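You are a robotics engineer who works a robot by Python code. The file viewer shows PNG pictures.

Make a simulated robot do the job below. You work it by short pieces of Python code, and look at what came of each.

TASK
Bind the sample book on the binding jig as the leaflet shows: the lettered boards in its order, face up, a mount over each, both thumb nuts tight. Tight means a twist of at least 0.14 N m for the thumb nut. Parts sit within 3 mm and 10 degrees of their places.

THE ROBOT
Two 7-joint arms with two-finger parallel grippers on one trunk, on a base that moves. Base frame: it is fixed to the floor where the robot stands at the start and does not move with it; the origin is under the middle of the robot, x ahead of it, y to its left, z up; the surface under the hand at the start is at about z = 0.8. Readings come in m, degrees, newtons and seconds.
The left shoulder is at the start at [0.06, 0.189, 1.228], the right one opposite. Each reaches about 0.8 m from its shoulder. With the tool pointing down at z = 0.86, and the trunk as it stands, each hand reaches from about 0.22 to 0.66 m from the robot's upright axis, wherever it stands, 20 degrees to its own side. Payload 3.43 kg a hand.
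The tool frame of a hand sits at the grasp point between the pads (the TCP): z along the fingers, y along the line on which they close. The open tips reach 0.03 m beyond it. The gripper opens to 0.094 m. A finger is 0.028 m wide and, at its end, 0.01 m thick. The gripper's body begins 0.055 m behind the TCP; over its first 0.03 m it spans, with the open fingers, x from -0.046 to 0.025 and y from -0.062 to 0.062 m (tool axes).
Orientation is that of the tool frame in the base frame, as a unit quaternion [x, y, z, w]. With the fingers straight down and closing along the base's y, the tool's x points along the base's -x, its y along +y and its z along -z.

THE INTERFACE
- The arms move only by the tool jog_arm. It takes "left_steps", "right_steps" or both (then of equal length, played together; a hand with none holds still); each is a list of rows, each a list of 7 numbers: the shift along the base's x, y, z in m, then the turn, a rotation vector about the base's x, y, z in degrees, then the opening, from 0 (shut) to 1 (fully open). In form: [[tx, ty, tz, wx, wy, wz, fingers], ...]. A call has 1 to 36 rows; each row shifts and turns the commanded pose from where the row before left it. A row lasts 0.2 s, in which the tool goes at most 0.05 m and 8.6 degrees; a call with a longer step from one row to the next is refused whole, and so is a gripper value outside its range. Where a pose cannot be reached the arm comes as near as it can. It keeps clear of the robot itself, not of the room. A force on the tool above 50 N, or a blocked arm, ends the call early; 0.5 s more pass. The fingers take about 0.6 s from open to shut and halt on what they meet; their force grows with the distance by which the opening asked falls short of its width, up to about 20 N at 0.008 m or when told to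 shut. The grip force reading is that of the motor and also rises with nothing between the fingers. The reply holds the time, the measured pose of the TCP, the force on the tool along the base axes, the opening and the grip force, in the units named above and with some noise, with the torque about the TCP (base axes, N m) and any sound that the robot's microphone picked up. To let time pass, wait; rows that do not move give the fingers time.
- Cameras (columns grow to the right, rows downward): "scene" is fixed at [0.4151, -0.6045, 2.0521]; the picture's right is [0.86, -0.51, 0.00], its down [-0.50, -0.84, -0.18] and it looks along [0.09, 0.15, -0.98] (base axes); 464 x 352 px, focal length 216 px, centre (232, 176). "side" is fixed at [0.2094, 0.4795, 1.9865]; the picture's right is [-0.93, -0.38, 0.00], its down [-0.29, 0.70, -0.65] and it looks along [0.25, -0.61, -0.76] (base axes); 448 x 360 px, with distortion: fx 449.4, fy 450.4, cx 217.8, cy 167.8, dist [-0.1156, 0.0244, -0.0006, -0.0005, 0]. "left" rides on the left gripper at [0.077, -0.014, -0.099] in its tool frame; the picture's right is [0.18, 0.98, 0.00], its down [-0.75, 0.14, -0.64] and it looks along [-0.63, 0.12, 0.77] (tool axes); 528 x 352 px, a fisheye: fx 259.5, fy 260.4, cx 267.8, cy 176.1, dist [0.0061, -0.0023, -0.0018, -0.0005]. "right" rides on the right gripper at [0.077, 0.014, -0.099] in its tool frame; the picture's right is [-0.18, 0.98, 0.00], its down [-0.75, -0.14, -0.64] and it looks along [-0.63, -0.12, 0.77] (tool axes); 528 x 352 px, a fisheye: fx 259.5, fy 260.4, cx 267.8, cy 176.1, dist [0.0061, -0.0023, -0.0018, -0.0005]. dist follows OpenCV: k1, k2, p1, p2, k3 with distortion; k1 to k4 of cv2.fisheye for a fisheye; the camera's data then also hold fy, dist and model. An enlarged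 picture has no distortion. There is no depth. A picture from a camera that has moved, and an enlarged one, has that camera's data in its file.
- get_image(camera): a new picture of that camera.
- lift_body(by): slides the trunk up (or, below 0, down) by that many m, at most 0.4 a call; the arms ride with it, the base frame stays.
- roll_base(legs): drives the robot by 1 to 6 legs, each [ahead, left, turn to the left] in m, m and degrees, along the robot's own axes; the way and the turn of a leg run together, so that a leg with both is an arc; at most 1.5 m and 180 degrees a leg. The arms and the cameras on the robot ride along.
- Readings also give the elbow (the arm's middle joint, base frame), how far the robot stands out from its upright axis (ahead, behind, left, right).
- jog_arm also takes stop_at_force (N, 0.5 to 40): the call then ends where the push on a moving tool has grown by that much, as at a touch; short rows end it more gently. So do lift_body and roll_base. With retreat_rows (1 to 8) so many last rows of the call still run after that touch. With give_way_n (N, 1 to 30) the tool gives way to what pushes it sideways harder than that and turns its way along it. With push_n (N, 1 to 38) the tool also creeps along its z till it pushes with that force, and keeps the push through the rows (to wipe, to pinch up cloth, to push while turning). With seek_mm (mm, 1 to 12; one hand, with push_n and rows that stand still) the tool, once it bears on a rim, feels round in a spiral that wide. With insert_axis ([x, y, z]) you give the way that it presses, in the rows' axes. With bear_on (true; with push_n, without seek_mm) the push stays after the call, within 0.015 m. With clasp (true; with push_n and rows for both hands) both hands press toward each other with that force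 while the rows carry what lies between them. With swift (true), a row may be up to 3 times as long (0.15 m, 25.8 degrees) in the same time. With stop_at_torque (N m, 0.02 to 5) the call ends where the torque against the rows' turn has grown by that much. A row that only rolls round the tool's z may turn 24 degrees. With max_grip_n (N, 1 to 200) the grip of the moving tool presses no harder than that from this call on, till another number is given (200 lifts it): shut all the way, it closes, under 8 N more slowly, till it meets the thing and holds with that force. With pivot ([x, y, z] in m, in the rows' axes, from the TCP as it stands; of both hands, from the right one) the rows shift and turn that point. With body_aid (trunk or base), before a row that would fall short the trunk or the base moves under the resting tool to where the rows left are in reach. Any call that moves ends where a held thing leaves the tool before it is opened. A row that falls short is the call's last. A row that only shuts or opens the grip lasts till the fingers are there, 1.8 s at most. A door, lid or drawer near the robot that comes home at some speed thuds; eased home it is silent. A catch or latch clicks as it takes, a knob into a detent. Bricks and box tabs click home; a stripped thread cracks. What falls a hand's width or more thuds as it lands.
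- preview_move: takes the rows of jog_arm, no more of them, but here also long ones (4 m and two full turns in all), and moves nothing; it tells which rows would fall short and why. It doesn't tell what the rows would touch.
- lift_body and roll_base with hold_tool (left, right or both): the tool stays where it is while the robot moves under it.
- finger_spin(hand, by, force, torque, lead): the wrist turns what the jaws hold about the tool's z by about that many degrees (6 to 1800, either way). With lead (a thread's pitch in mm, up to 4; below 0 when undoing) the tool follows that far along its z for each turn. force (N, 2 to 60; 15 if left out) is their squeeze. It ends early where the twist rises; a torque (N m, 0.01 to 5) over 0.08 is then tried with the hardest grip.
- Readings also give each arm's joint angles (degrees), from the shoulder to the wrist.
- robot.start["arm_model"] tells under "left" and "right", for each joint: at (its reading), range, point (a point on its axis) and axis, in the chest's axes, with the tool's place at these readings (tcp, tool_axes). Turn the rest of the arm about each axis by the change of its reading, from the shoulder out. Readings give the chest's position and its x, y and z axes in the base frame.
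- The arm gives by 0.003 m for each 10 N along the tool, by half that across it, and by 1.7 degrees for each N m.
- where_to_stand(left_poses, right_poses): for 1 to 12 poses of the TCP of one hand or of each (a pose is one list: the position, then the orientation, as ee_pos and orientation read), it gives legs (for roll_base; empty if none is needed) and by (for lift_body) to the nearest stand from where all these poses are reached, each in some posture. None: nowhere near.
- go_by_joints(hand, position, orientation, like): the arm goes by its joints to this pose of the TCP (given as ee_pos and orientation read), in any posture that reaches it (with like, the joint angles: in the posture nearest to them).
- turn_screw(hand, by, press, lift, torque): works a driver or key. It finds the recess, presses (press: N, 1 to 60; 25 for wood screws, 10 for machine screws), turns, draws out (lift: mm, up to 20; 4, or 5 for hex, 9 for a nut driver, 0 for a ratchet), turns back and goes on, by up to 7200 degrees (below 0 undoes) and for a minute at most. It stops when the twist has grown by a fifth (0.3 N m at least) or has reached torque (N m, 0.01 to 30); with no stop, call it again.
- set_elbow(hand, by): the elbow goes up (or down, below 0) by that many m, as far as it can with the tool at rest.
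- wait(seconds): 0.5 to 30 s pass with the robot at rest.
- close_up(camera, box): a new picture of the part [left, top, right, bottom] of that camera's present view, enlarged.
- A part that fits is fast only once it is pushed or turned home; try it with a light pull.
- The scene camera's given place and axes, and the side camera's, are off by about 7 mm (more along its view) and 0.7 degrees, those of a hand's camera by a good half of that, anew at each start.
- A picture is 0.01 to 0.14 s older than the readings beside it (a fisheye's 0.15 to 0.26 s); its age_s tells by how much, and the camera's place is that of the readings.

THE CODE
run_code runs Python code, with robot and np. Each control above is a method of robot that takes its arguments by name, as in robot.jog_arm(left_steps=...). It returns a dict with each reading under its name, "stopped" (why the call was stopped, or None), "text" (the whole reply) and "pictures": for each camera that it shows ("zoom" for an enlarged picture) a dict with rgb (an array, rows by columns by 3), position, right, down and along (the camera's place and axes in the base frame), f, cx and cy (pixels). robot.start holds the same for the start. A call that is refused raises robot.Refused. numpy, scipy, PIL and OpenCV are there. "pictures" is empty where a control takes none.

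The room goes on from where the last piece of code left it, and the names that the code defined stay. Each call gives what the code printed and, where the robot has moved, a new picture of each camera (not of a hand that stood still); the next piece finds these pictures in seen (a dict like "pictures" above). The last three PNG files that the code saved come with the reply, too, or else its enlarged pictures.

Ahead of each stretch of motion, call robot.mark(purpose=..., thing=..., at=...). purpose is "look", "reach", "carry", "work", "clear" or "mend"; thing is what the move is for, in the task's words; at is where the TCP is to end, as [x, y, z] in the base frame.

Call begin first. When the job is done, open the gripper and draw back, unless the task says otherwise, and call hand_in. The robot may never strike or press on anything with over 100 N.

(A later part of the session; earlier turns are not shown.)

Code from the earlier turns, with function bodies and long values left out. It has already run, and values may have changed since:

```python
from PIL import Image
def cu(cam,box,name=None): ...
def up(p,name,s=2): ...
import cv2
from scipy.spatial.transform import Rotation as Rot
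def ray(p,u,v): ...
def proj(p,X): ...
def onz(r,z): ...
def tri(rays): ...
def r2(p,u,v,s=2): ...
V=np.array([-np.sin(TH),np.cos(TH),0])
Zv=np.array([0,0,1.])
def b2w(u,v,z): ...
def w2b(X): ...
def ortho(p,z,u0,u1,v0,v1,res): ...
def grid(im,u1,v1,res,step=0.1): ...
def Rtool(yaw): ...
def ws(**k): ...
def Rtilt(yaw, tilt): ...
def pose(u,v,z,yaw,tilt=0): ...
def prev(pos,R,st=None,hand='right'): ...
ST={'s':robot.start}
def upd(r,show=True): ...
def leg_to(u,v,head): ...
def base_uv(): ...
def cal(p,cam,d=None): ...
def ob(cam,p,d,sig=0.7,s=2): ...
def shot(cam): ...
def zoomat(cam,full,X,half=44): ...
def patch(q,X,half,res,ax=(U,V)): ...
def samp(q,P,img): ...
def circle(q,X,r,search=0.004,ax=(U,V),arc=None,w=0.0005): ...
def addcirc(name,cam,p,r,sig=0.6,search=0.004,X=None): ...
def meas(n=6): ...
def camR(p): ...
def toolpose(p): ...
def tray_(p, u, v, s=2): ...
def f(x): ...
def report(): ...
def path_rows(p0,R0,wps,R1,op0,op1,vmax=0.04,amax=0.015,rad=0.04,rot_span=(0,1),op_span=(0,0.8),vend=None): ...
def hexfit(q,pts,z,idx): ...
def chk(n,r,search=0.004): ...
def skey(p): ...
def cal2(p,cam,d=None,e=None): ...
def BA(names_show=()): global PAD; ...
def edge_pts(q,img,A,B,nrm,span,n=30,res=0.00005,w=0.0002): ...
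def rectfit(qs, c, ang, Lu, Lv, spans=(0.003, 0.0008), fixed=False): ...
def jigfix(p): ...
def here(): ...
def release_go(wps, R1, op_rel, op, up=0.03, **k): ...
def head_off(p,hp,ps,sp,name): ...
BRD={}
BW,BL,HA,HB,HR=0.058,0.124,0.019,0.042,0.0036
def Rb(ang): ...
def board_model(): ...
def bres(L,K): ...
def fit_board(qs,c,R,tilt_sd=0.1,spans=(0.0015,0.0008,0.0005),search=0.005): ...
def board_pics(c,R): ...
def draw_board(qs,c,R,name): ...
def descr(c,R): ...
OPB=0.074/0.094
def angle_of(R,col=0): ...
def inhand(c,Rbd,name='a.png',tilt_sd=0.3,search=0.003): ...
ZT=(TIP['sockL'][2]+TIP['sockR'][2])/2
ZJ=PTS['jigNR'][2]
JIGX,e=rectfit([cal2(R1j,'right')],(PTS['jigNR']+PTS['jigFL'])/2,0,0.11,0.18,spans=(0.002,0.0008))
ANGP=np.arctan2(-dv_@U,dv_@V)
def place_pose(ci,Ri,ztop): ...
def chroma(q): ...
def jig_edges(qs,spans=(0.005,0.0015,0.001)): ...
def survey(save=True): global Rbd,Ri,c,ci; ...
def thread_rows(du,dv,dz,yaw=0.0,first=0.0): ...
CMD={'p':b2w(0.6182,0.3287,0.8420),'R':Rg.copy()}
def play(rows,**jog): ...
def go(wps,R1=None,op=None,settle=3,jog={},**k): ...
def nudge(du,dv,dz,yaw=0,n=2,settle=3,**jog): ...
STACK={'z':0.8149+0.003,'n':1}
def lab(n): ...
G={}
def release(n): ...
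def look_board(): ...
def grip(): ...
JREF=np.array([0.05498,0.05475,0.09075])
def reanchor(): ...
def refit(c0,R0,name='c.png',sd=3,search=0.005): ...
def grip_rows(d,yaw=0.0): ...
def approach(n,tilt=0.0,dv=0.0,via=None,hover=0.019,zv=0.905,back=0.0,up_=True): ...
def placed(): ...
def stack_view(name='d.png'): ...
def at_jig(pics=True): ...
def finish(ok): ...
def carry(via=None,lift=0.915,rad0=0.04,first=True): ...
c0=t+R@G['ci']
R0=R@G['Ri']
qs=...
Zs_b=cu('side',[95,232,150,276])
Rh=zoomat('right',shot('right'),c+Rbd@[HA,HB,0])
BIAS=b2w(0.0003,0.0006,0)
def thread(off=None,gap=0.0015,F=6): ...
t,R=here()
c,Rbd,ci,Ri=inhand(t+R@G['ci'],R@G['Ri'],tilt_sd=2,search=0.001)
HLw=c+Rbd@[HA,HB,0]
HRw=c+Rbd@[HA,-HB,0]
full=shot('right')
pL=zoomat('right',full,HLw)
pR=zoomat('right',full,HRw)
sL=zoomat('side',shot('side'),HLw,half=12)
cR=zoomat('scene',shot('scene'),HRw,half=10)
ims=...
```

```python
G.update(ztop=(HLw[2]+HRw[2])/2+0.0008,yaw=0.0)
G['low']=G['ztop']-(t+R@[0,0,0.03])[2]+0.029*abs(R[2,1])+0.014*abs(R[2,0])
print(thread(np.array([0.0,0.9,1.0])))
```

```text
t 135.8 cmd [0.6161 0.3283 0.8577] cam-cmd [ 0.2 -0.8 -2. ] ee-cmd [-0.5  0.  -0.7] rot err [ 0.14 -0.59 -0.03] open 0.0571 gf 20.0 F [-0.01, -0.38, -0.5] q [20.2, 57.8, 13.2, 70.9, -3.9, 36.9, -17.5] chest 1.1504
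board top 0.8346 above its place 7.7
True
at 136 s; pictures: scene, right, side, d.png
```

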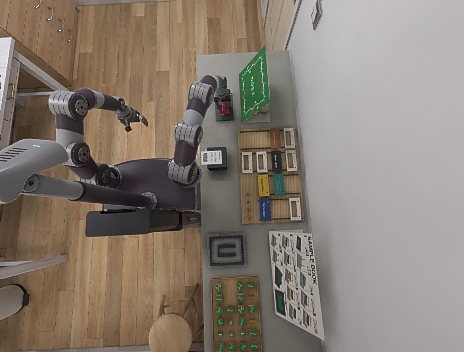

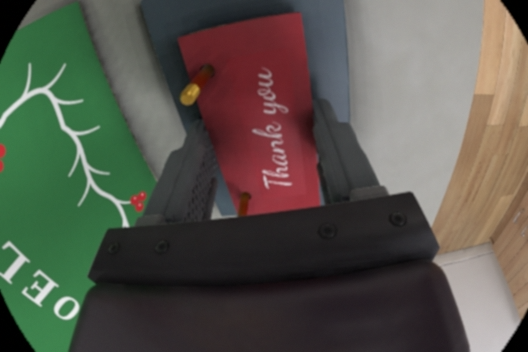

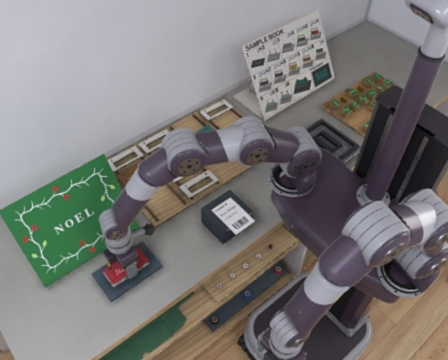

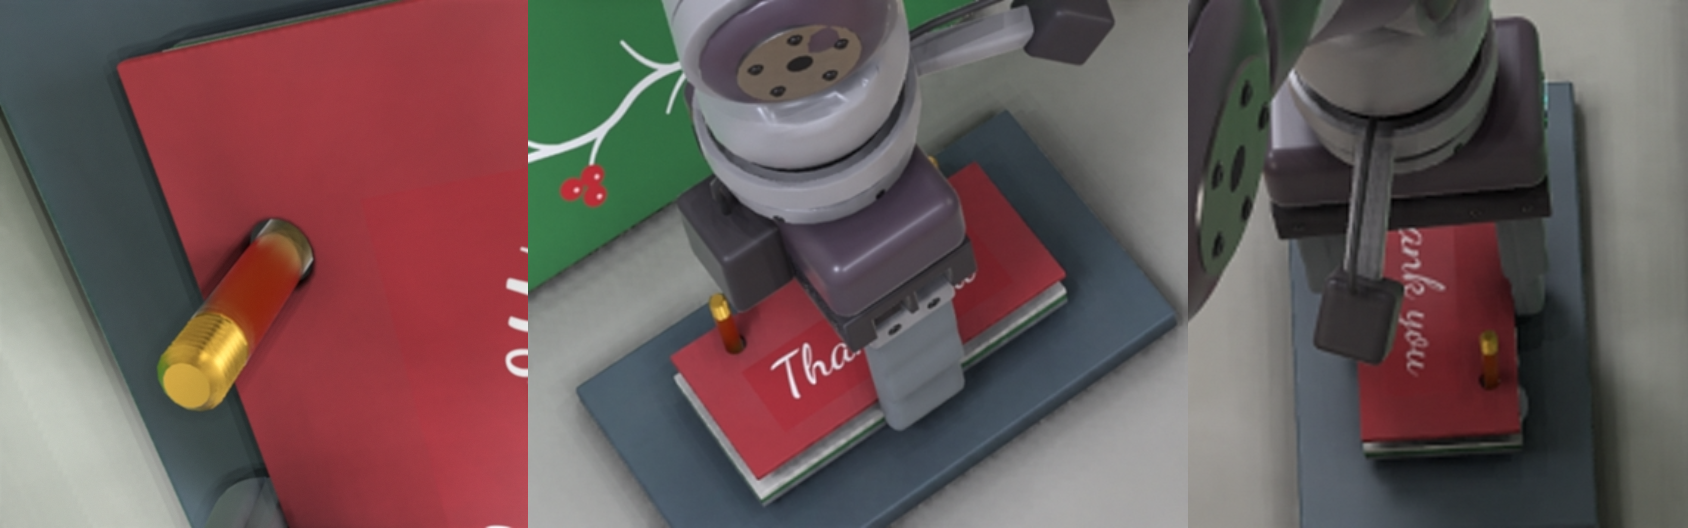

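```python
HOLE_MID=b2w(0.6365,0.3281,ZT);HOVER=0.007
import inspect
def at_jig(pics=True):
    t,R=here();c,Rbd,ci,Ri=inhand(t+R@G['ci'],R@G['Ri'],search=0.0015,tilt_sd=0.5);G.update(ci=ci,Ri=Ri)
    q=cal2(cu('right',[160,0,350,30]),'right');y,g=jig_edges([q]);o=q['position']
    s=(JREF[0]+JREF[1])/(y[0]+y[1]);a=Rb(JIGX[2]);C=b2w(*JIGX[:2],ZJ)
    Pa=C+a[:,0]*(y[0]-y[1])/2-a[:,1]*y[2];Pt=C+a[:,0]*(JREF[0]-JREF[1])/2-a[:,1]*JREF[2]
    e=Pt-(o+(Pa-o)*s); mh=c+Rbd[:,0]*HA+e
    Zs_b=cu('side',[90,228,154,280]);qsb=cal(Zs_b,'side');Zc_b=cu('scene',[208,88,240,120]);qcb=cal(Zc_b,'scene')
    hR=circle(qcb,c+e+Rbd@[HA,-HB,0],HR,0.003,w=0.0008);hL=circle(qsb,c+e+Rbd@[HA,HB,0],HR,0.003,w=0.0008)
    half=Rbd[:,1]*HB
    dR=hR[0]-qcb['position'];dL=hL[0]-qsb['position']
    mf,res=tri([(qcb['position']+half,dR/np.linalg.norm(dR)),(qsb['position']-half,dL/np.linalg.norm(dL))])
    oh=w2b(mh-HOLE_MID)*1000;of=w2b(mf-HOLE_MID)*1000-[0,0.6,0];yaw=angle_of(Rbd)-np.degrees(y[3])-0.0
    print('hand off',np.round(oh,2),g,'e',np.round(w2b(e)*1000,1),'| fixed off',np.round(of,2),'res %.2f'%(res[0]*2000),'r %.2f %.2f'%(hR[1]*1000,hL[1]*1000),'yaw %.2f'%yaw)
    G['off']=0.75*oh+0.25*of;G['yaw']=yaw;G['agree']=np.linalg.norm((oh-of)[:2])<1.3 and abs((oh-of)[2])<2.5 and min(g)>12
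    G['ztop']=ZT+G['off'][2]/1000;G['low']=(c+Rbd[:,0]*HA-(t+R@[0,0,0.03]))[2]+0.029*abs(R[2,1])+0.014*abs(R[2,0])
    Rh=zoomat('right',shot('right'),c+Rbd@[HA,-HB,0]);f=lambda p:cv2.resize(p['rgb'],(int(p['rgb'].shape[1]*528/p['rgb'].shape[0]),528))
    im=np.ascontiguousarray(Rh['rgb']).copy();qh=cal2(Rh,'right')
    for u_,v_ in proj(qh,HOLE_MID-V*0.042-e+0.002*np.array([[np.cos(k),np.sin(k),0] for k in np.linspace(0,6.28,16)])): cv2.circle(im,(int(u_*16),int(v_*16)),10,(0,255,255),-1,cv2.LINE_AA,4)
    Image.fromarray(np.hstack([im,f(Zs_b),f(Zc_b)[:,100:600]])).save('c.png')
    return G['agree']
def carry(via=None,lift=0.915,rad0=0.04,first=True,level=True):
    ci,Ri=G['ci'],G['Ri'];Rp=G['Rpick']
    if level and G['tilt']:   # a board that has lined up with the pads is brought level on the way
        sl=np.degrees((Rp@Ri)[2,0])-0.5;Rp=Rot.from_rotvec(V*np.radians(np.clip(sl,0,G['tilt']))).as_matrix()@Rp
    yaw=np.degrees(ANGP)-angle_of(Rp@Ri); Rg=Rot.from_rotvec(Zv*np.radians(yaw)).as_matrix()@Rp
    tgt=np.r_[HOLE_MID[:2],ZT+HOVER+0.0005]-Rg@(ci+Ri[:,0]*HA)-BIAS
    robot.mark(purpose='carry',thing=lab(G['n']),at=list(map(float,tgt+Zv*(STACK['z']+0.011-ZT-HOVER))))
    via=[b2w(0.67,0.13,0.922)] if via is None else via
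    r=go(([np.r_[CMD['p'][:2],lift]] if first else [])+via+[np.r_[tgt[:2],0.922],tgt],Rg,rad=([rad0] if first else [])+[0.08]*len(via)+[0.02],rot_span=(0.15,0.85),vmax=0.036,amax=0.009)
    if r['stopped']: return False
    return at_jig()
def finish(ok):
    for i in range(3):
        if not ok: return False
        off=G['off'];m=np.linalg.norm(off[:2])
        if m<0.7 or (i>0 and m<0.95): return thread(np.r_[off[:2]*0.6,off[2]])
        if m>5 or i==2: return False
        nudge(-off[0]*0.75,-off[1]*0.75,-max(0,off[2]-5.0),yaw=-G['yaw'] if abs(G['yaw'])>0.25 else 0);ok=at_jig()
release('red');placed();ok=approach('m1');print(ok)
if ok:
    ok=grip();print(ok)
    if ok and G['ci'][2]<0.023: ok=carry(via=[b2w(0.675,0.13,0.922)]);print(ok);print(finish(ok))
```

```text
t 136.3 cmd [0.6161 0.3283 0.8577] cam-cmd [-0.1  0.8 -1.3] ee-cmd [-0.6  0.9 -1.1] rot err [ 0.17 -0.01 -0.13] open 0.0741 gf 0.1 F [-0.13, 0.17, 0.06] q [20.4, 58.1, 13.0, 70.6, -3.1, 37.4, -18.4] chest 1.1504
t 139.8 cmd [ 0.7365 -0.0346  0.8585] cam-cmd [ 1.6 -0.5  1.7] ee-cmd [ 2.3 -0.9  1.9] rot err [-0.33 -0.43  0.23] open 0.0741 gf 0.0 F [0.35, -0.31, -0.13] q [71.7, 31.1, 32.0, 108.3, -3.2, 8.4, -66.8] chest 1.1504
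on tray uvz [ 0.7368 -0.0337  0.818 ] ang -1.49 slope u 0.04 v 0.06 [(28, 28), (28, 28), (14, 14), (26, 30), (26, 30)] d [ -1.5   1.5 -20.8] dyaw -0.14
True
t 142.1 cmd [ 0.7351 -0.0331  0.8377] cam-cmd [ 1.5 -1.4  0.9] ee-cmd [1.8 0.4 0.7] rot err [ 0.05 -0.33  0.37] open 0.0571 gf 20.0 F [-0.19, -0.2, 0.2] q [71.4, 34.7, 32.6, 106.5, -0.6, 5.8, -69.1] chest 1.1504
board uvz [ 0.7367 -0.0358  0.8171] ang -1.38 slope u -0.07 v 0.03 [(28, 28), (25, 28), (14, 14), (26, 30), (25, 30)] 
 in tool [ 1.3693 -0.0715 21.6116] rel yaw 0.20 n [-0.0298 -0.3904]
True
t 146.2 cmd [0.6171 0.3288 0.8975] cam-cmd [ 0.1 -0.7 -0.4] ee-cmd [ 1.1 -0.3  1.6] rot err [-0.11 -0.35  0.09] open 0.0571 gf 20.3 F [0.13, -0.04, -0.51] q [21.2, 52.7, 13.3, 71.6, -0.6, 42.3, -20.8] chest 1.1509
board uvz [0.6175 0.3268 0.8756] ang 0.22 slope u -0.46 v -0.04 [(28, 28), (22, 27), (5, 14), (20, 30), (27, 30)] 
 in tool [ 1.3221 -0.0714 21.4996] rel yaw 0.23 n [ 0.0709 -0.809 ]
hand off [-0.45 -2.27  8.06] [23, 24, 24] e [-0.4 -1.   0.8] | fixed off [-0.21 -1.96  7.56] res 0.42 r 3.54 3.66 yaw 0.19
True
t 147.3 cmd [0.6174 0.3305 0.8946] cam-cmd [-0.2 -1.3 -0.6] ee-cmd [ 0.5 -0.2  1.7] rot err [-0.08 -0.35  0.2 ] open 0.0571 gf 20.1 F [0.02, -0.33, -0.2] q [21.1, 53.4, 13.1, 70.9, -0.6, 42.5, -20.6] chest 1.1509
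board uvz [0.6174 0.3278 0.8725] ang 0.31 slope u -0.44 v -0.06 [(28, 28), (23, 28), (5, 14), (21, 30), (25, 30)] 
 in tool [ 1.3263 -0.0789 21.5318] rel yaw 0.21 n [ 0.0123 -0.7926]
hand off [-0.57  0.25  5.23] [24, 24, 24] e [-0.5  0.4  1.2] | fixed off [-0.44  0.52  4.97] res 0.49 r 3.58 3.61 yaw 0.19
t 150.1 cmd [0.6177 0.3303 0.8581] cam-cmd [-0.4  0.1 -0.1] ee-cmd [-0.   0.4  0.8] rot err [-0.11 -0.45  0.27] open 0.0571 gf 20.0 F [0.25, -0.18, 0.22] q [21.1, 58.0, 14.0, 68.3, -0.6, 39.5, -20.6] chest 1.1509
board top 0.8364 above its place 6.5
True
at 150 s; pictures: scene, side, a.png, c.png, d.png
```

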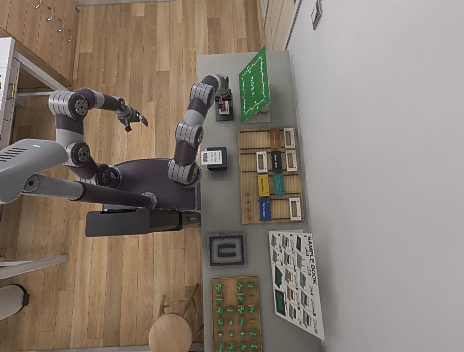

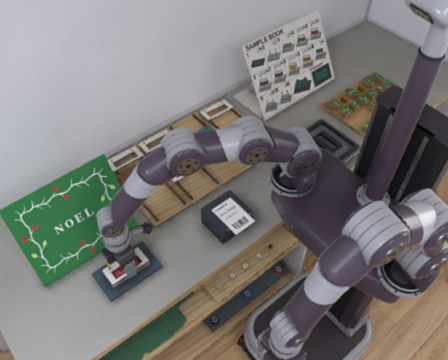

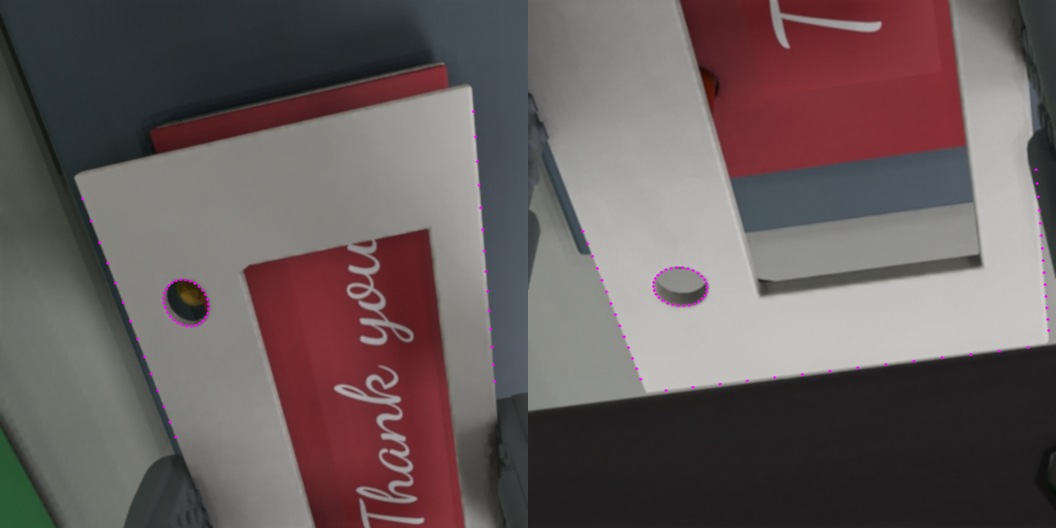

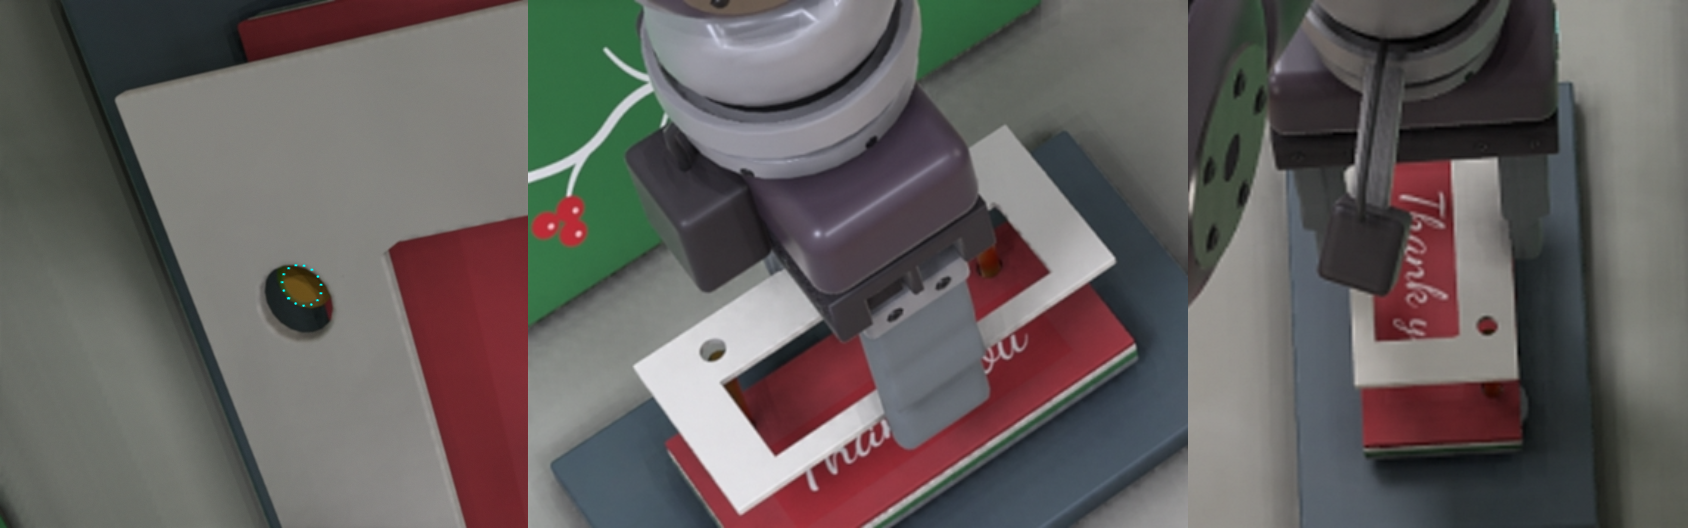

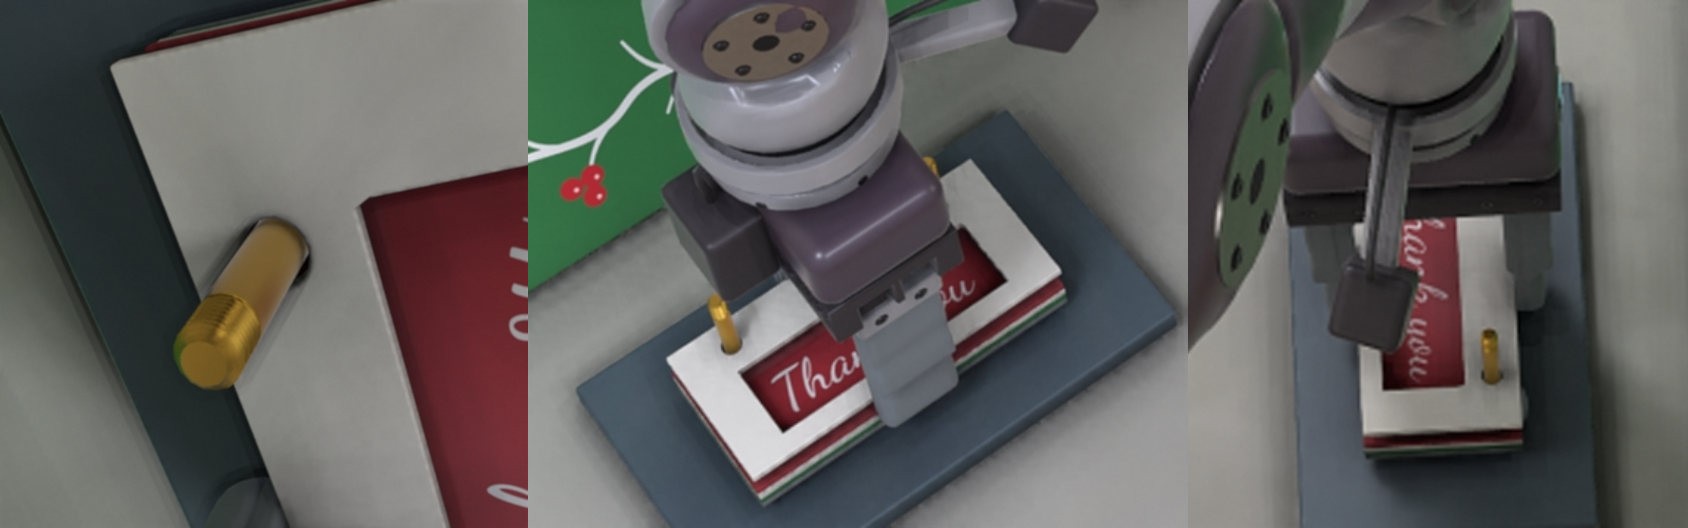

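```python
BIAS=b2w(0.0003,0.0003,0)
def cycle(prev_,n,akw={},ckw={}):
    if prev_: release(prev_);placed()
    ok=approach(n,**akw);stack_view('e.png')
    if not ok: return print('check the board')
    if not(grip() and G['ci'][2]<0.023): return print('check the grip')
    print('threaded' if finish(carry(**ckw)) else 'NOT threaded')
cycle('m1','blue',ckw=dict(via=[b2w(0.69,0.09,0.922)]))
```

```text
t 150.7 cmd [0.6177 0.3303 0.8581] cam-cmd [ 1.  -0.6 -0.2] ee-cmd [1.2 0.6 0.7] rot err [-0.15 -0.41  0.17] open 0.0741 gf 0.1 F [0.3, -0.04, 0.08] q [21.2, 58.2, 13.9, 68.2, -0.6, 39.7, -20.7] chest 1.1509
t 156.2 cmd [ 0.8196 -0.3116  0.8585] cam-cmd [-0.  -0.3 -0.8] ee-cmd [2.5 0.1 0.1] rot err [-0.2  -0.14  0.04] open 0.0741 gf 0.0 F [0.12, -0.07, 0.13] q [115.0, 45.0, 22.7, 87.1, -0.4, 24.9, -113.2] chest 1.1538
on tray uvz [ 0.8198 -0.311   0.817 ] ang -0.96 slope u 0.00 v 0.11 [(28, 28), (28, 28), (14, 14), (23, 30), (24, 30)] d [  0.2   1.  -19.2] dyaw 0.05
t 158.4 cmd [ 0.8198 -0.3106  0.8393] cam-cmd [ 0.7 -1.5  1. ] ee-cmd [ 1.6 -0.3  0.1] rot err [-0.14 -0.01  0.  ] open 0.0571 gf 20.0 F [0.05, -0.04, 0.12] q [114.9, 47.8, 23.1, 85.3, -0.5, 23.6, -113.0] chest 1.1538
board uvz [ 0.8204 -0.3117  0.8179] ang -1.02 slope u 1.51 v 0.12 [(28, 28), (26, 28), (2, 14), (23, 30), (27, 30)] 
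 in tool [-0.4541  0.0536 22.3044] rel yaw 0.40 n [0.274  1.4943]
t 164.5 cmd [0.6173 0.3273 0.8976] cam-cmd [-1.1  0.5  0. ] ee-cmd [-0.2  0.8 -0.4] rot err [ 0.03 -0.26 -0.11] open 0.0571 gf 20.0 F [0.2, 0.02, -0.51] q [21.2, 52.2, 15.0, 70.5, -0.4, 42.1, -20.4] chest 1.1538
board uvz [0.6163 0.3284 0.8752] ang -0.03 slope u 1.75 v 0.27 [(28, 28), (23, 28), (2, 14), (18, 30), (24, 30)] 
 in tool [-0.5237  0.0356 22.4493] rel yaw 0.37 n [0.2473 1.4889]
hand off [-1.43 -0.63  6.8 ] [24, 24, 24] e [-0.2 -0.9 -0.7] | fixed off [-1.1  -0.48  5.31] res 0.50 r 3.01 3.03 yaw -0.14
t 165.6 cmd [0.6183 0.3278 0.8961] cam-cmd [-0.3 -1.3  1.5] ee-cmd [-0.8 -0.6  0.4] rot err [-0.06 -0.24 -0.09] open 0.0571 gf 19.4 F [-0.01, 0.42, -0.16] q [21.3, 52.2, 15.0, 70.5, -0.4, 42.1, -20.5] chest 1.1538
board uvz [0.618  0.3269 0.8752] ang -0.01 slope u 1.75 v 0.20 [(26, 28), (24, 28), (3, 14), (18, 30), (23, 30)] 
 in tool [-0.5494  0.0386 22.4554] rel yaw 0.37 n [0.2684 1.5102]
hand off [-0.48 -0.92  6.29] [24, 24, 24] e [-1.   0.2 -1.3] | fixed off [-0.17 -0.95  4.78] res 0.51 r 2.96 3.12 yaw -0.16
t 166.7 cmd [0.6186 0.3285 0.8952] cam-cmd [ 0.1 -1.8 -0.7] ee-cmd [ 1.   0.2 -0.3] rot err [-0.09 -0.2  -0.16] open 0.0571 gf 19.9 F [0.19, 0.02, 0.25] q [21.3, 52.6, 14.9, 70.2, -0.4, 42.1, -20.5] chest 1.1538
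board uvz [0.6187 0.3272 0.8721] ang -0.08 slope u 1.73 v 0.18 [(26, 28), (23, 28), (2, 14), (17, 30), (28, 30)] 
 in tool [-0.5065  0.0469 22.409 ] rel yaw 0.38 n [0.283  1.5352]
hand off [-0.08 -0.01  4.86] [24, 24, 24] e [-1.3  0.9  0.4] | fixed off [-0.15  0.32  4.07] res 0.05 r 3.70 3.10 yaw -0.13
t 169.3 cmd [0.6186 0.3284 0.862 ] cam-cmd [ 0.1 -0.8 -0.7] ee-cmd [ 1.  -0.3  0.7] rot err [-0.01 -0.28 -0.15] open 0.0571 gf 19.7 F [0.05, -0.04, -0.42] q [21.4, 56.9, 15.8, 67.8, -0.4, 39.3, -20.6] chest 1.1538
board top 0.8389 above its place 6.0
threaded
at 169 s; pictures: scene, side, a.png, c.png, d.png
```

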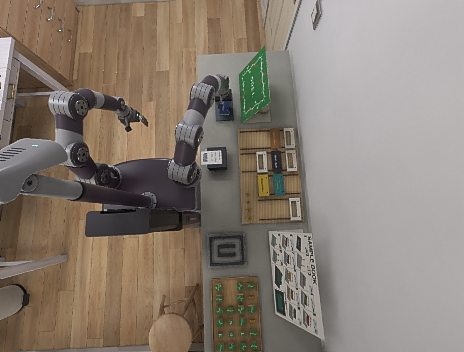

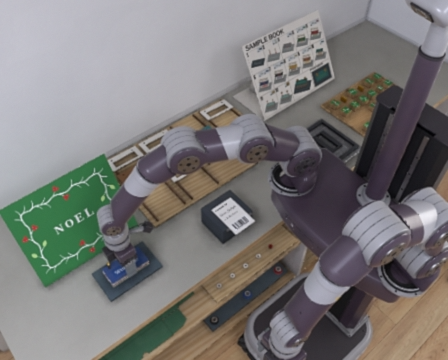

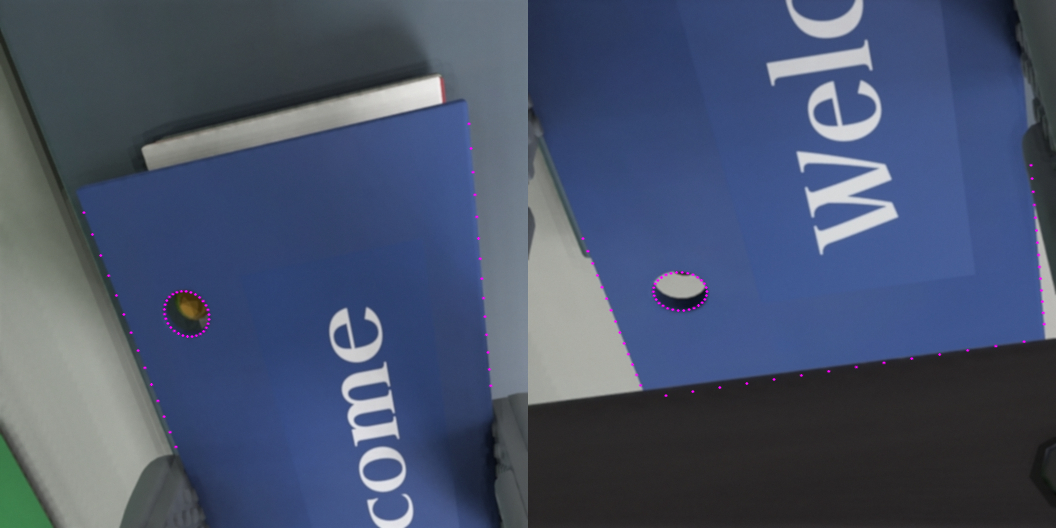

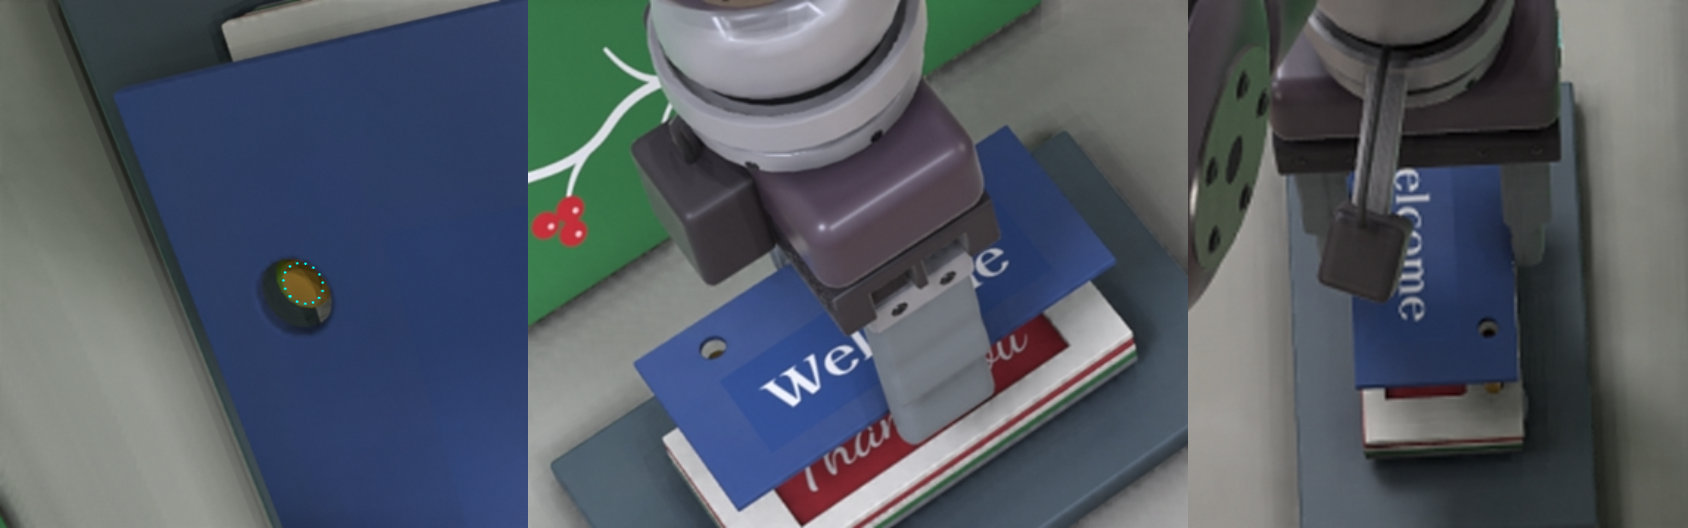

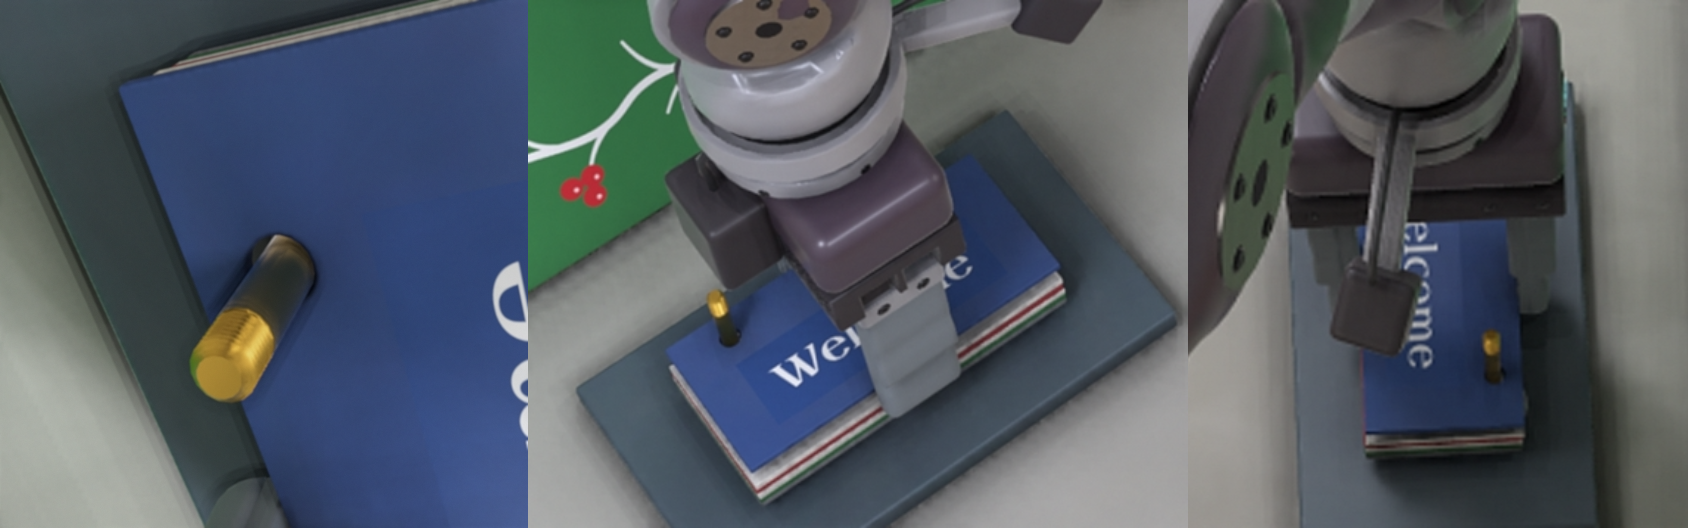

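```python
release('blue');placed()
x=BRD['m3'];robot.mark(purpose='reach',thing='mount',at=list(map(float,b2w(x[0],x[1],0.8395))))
p=CMD['p'];go([np.r_[p[:2],0.922],b2w(0.67,0.13,0.922),b2w(0.90,0.0,0.91)],Rtilt(-90.6,1.0),op=OPB,rad=[0.03,0.08],settle=0)
def roll(v_to,u_to=0.2475,hold=True):
    leg=leg_to(u_to,v_to,90);leg[2]=0.0
    if abs(leg[1])<0.002: leg[1]=0.0
    print(leg);r=robot.roll_base(legs=[leg],**(dict(hold_tool='right') if hold else {}));ST['s']=r;print(r['stopped'],base_uv(),r['right_joint angles'])
    t,R=here();print('cam-cmd',w2b(t-CMD['p'])*1000,'ee-cmd',w2b(np.array(r['right_ee_pos'])-CMD['p'])*1000,'rot',Rot.from_matrix(R@CMD['R'].T).as_rotvec(degrees=True))
    reanchor();CMD['R']=R.copy();return r
print(base_uv());r=roll(-0.052);stack_view('e.png')
```

```text
t 169.9 cmd [0.6186 0.3284 0.862 ] cam-cmd [-0.1 -0.3 -2.3] ee-cmd [-0.1  0.4 -1. ] rot err [-0.21 -0.2   0.17] open 0.0741 gf 0.2 F [-0.19, 0.2, -0.13] q [21.3, 57.3, 15.6, 67.4, -0.4, 39.7, -20.8] chest 1.1538
t 173.4 cmd [ 0.9  -0.    0.91] cam-cmd [ 1.6  0.2 -1.1] ee-cmd [ 2.3 -0.6 -3. ] rot err [-0.09 -0.13  0.08] open 0.0741 gf 0.2 F [0.1, -0.1, -0.4] q [73.9, 47.1, 17.7, 74.5, -0.6, 39.5, -72.8] chest 1.1542
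(array([ 0.2483, -0.1928]), np.float64(90.1))
[0.1408090242608486, 0.0, 0.0]
None (array([ 0.2493, -0.0558]), np.float64(89.8)) [91.1, 43.2, 20.2, 79.1, 0.0, 36.1, -90.3]
cam-cmd [ 1.5761 -4.6369 -0.2855] ee-cmd [ 1.803  -2.8644  0.    ] rot [-0.1392 -0.21   -0.1255]
anchor [ 0.9017 -0.0038  0.9099]
at 177 s; pictures: scene, right, left, side, e.png
```

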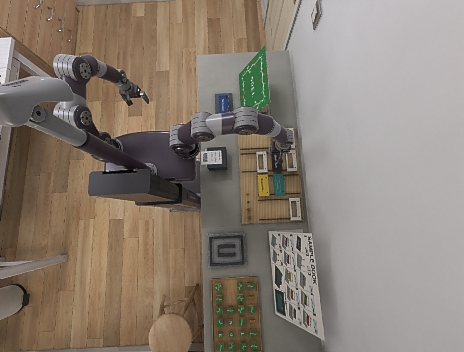

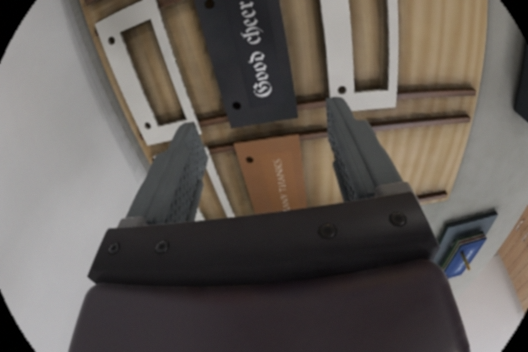

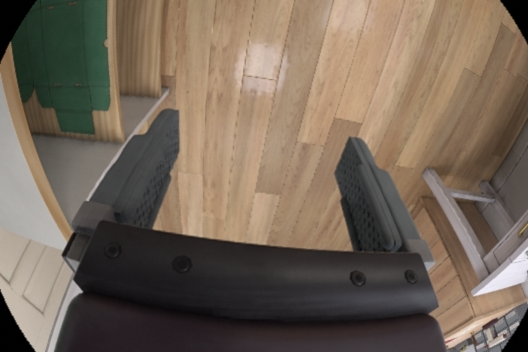

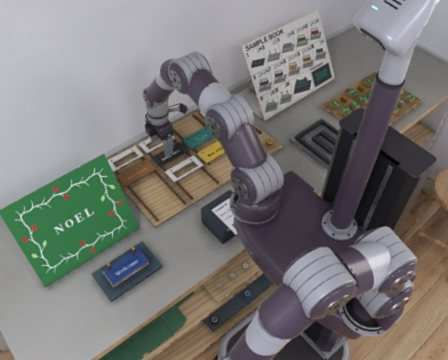

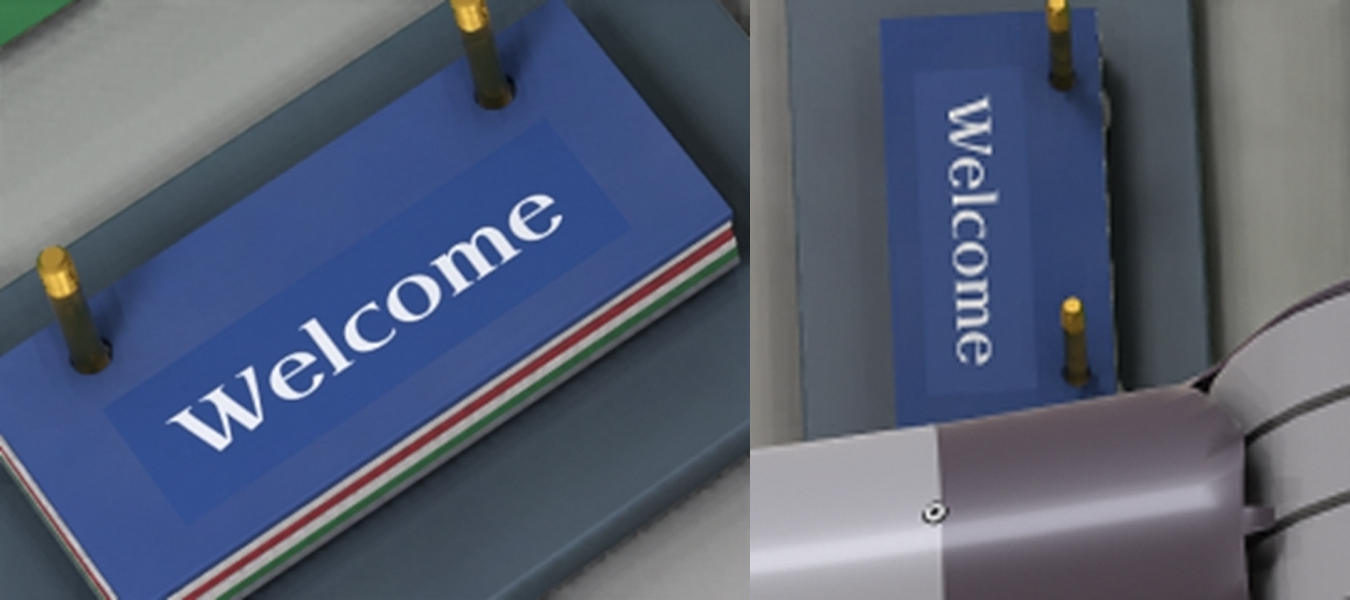

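```python
ok=approach('m3',tilt=2.0,via=[],up_=False,back=0.02,zv=0.895);print(ok)
if ok:
    print(grip(),G['ci'])
```

```text
t 178.7 cmd [ 0.9941 -0.037   0.8585] cam-cmd [ 0.1  1.9 -0.6] ee-cmd [1.5 3.2 0.2] rot err [-0.06  0.06 -0.11] open 0.0741 gf 0.0 F [0.12, 0.1, 0.03] q [94.2, 71.4, 7.8, 48.0, 0.1, 50.8, -93.6] chest 1.1532
on tray uvz [ 0.9949 -0.037   0.8176] ang -0.03 slope u -0.00 v 0.04 [(28, 28), (28, 28), (14, 14), (26, 30), (25, 30)] d [ -0.1  -1.9 -18.9] dyaw 0.30
True
t 181.0 cmd [ 0.994  -0.0389  0.8396] cam-cmd [-1.7  1.  -1.2] ee-cmd [ 0.6  1.9 -0.6] rot err [ 0.03  0.65 -0.22] open 0.0571 gf 19.7 F [-2.18, 2.37, 5.1] q [94.5, 75.2, 7.1, 45.1, 0.2, 51.2, -93.9] chest 1.1542
board uvz [ 0.9928 -0.037   0.8184] ang -0.26 slope u 0.47 v 0.01 [(28, 28), (25, 28), (0, 14), (26, 30), (25, 30)] 
 in tool [-0.8689 -0.0378 20.0523] rel yaw 0.55 n [-0.0258 -0.8784]
True [-0.0009 -0.      0.0201]
at 181 s; pictures: scene, right, side, a.png, b.png
```

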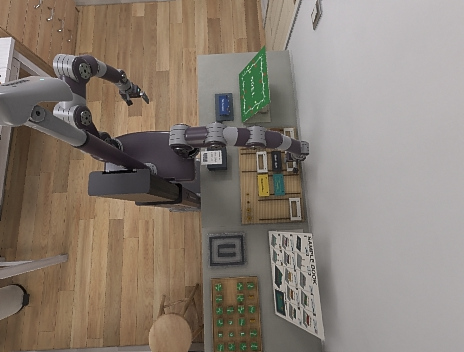

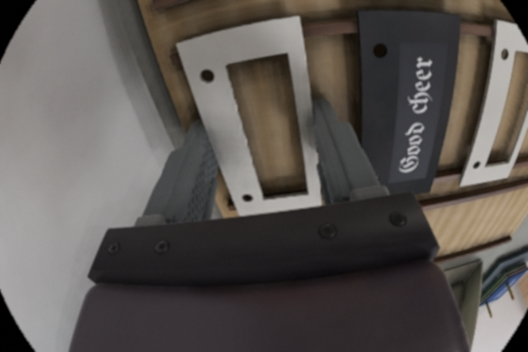

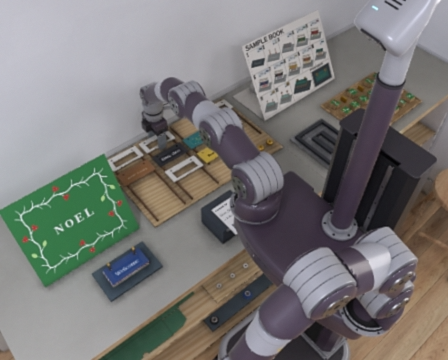

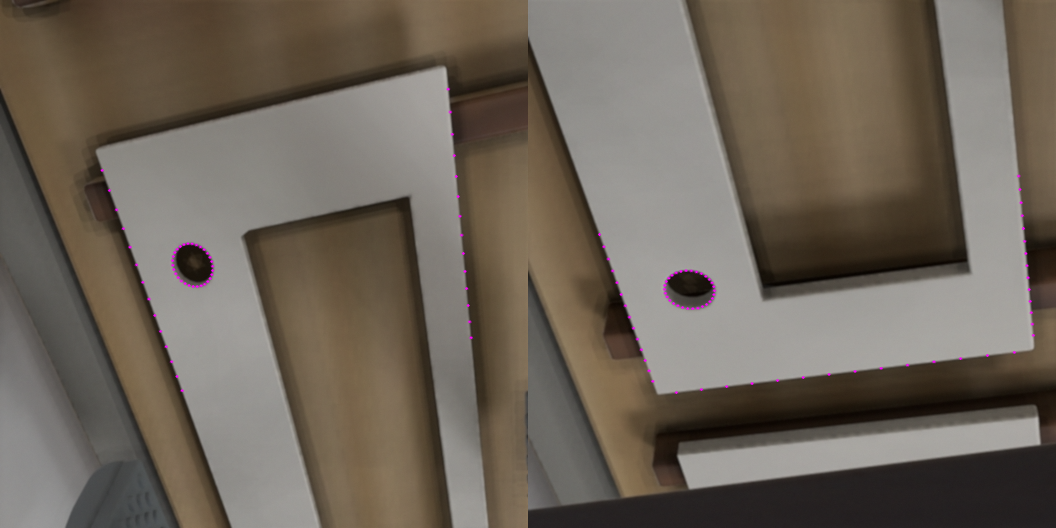

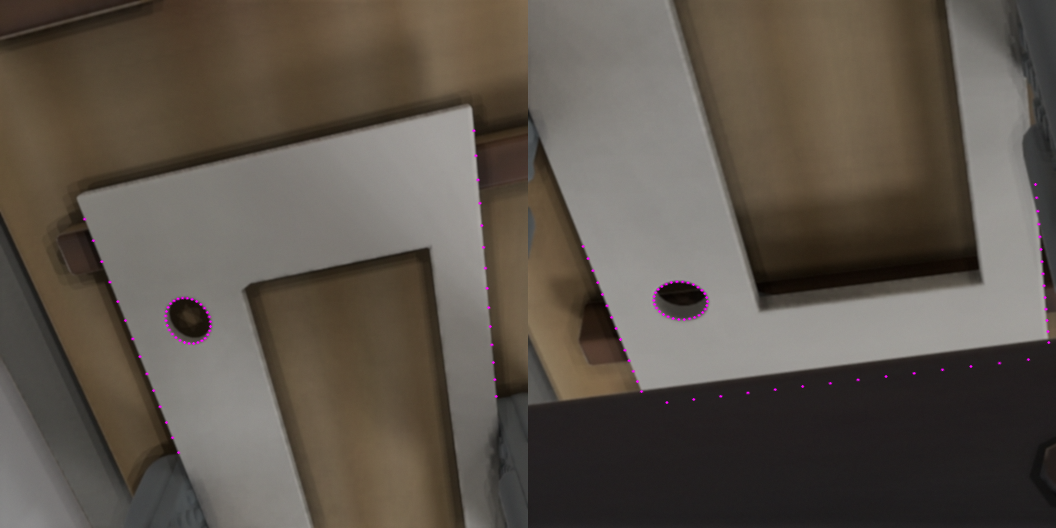

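```python
ok=carry(via=[b2w(0.93,-0.02,0.915),b2w(0.68,0.12,0.922)],lift=0.885,rad0=0.02);print(ok)
print('threaded' if finish(ok) else 'NOT threaded')
```

```text
t 186.1 cmd [0.6167 0.3269 0.8956] cam-cmd [-1.6  0.4 -1. ] ee-cmd [1.2 2.5 0.4] rot err [ 0.06 -0.1   0.05] open 0.0571 gf 20.3 F [-0.17, 0.08, -0.44] q [28.3, 27.9, 33.7, 96.3, -3.6, 21.2, -24.6] chest 1.1529
board uvz [0.6157 0.3282 0.8745] ang 0.14 slope u 0.61 v 0.04 [(28, 28), (23, 28), (0, 14), (25, 30), (23, 30)] 
 in tool [-0.9189 -0.0252 20.215 ] rel yaw 0.55 n [-0.0302 -0.8658]
hand off [-0.46  0.9   6.78] [24, 24, 23] e [1.4 0.8 0.4] | fixed off [-0.21  1.01  6.66] res 0.51 r 3.64 3.64 yaw 0.03
True
t 187.2 cmd [0.617  0.3262 0.8939] cam-cmd [-0.3  0.1 -0.3] ee-cmd [1.  2.2 0. ] rot err [ 0.07 -0.09  0.06] open 0.0571 gf 19.8 F [0.06, -0.1, -0.19] q [28.3, 28.0, 33.8, 96.4, -3.6, 20.9, -24.6] chest 1.1529
board uvz [0.6172 0.3272 0.8734] ang 0.14 slope u 0.61 v 0.05 [(28, 28), (23, 28), (0, 14), (25, 30), (25, 30)] 
 in tool [-0.9186 -0.0285 20.2404] rel yaw 0.53 n [-0.0304 -0.8583]
hand off [-0.55 -0.12  5.28] [23, 24, 24] e [-0.2  0.7 -0. ] | fixed off [-0.29 -0.    5.09] res 0.47 r 3.62 3.66 yaw 0.03
t 189.6 cmd [0.6173 0.3263 0.8655] cam-cmd [ 1.5 -0.2 -1.7] ee-cmd [0.2 1.6 0.1] rot err [ 0.15 -0.1   0.05] open 0.0571 gf 19.6 F [0.16, -0.22, -0.37] q [28.5, 32.3, 35.2, 93.9, -4.2, 17.7, -24.1] chest 1.1529
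board top 0.8436 above its place 7.7
threaded
at 190 s; pictures: scene, right, side, a.png, c.png, d.png
```

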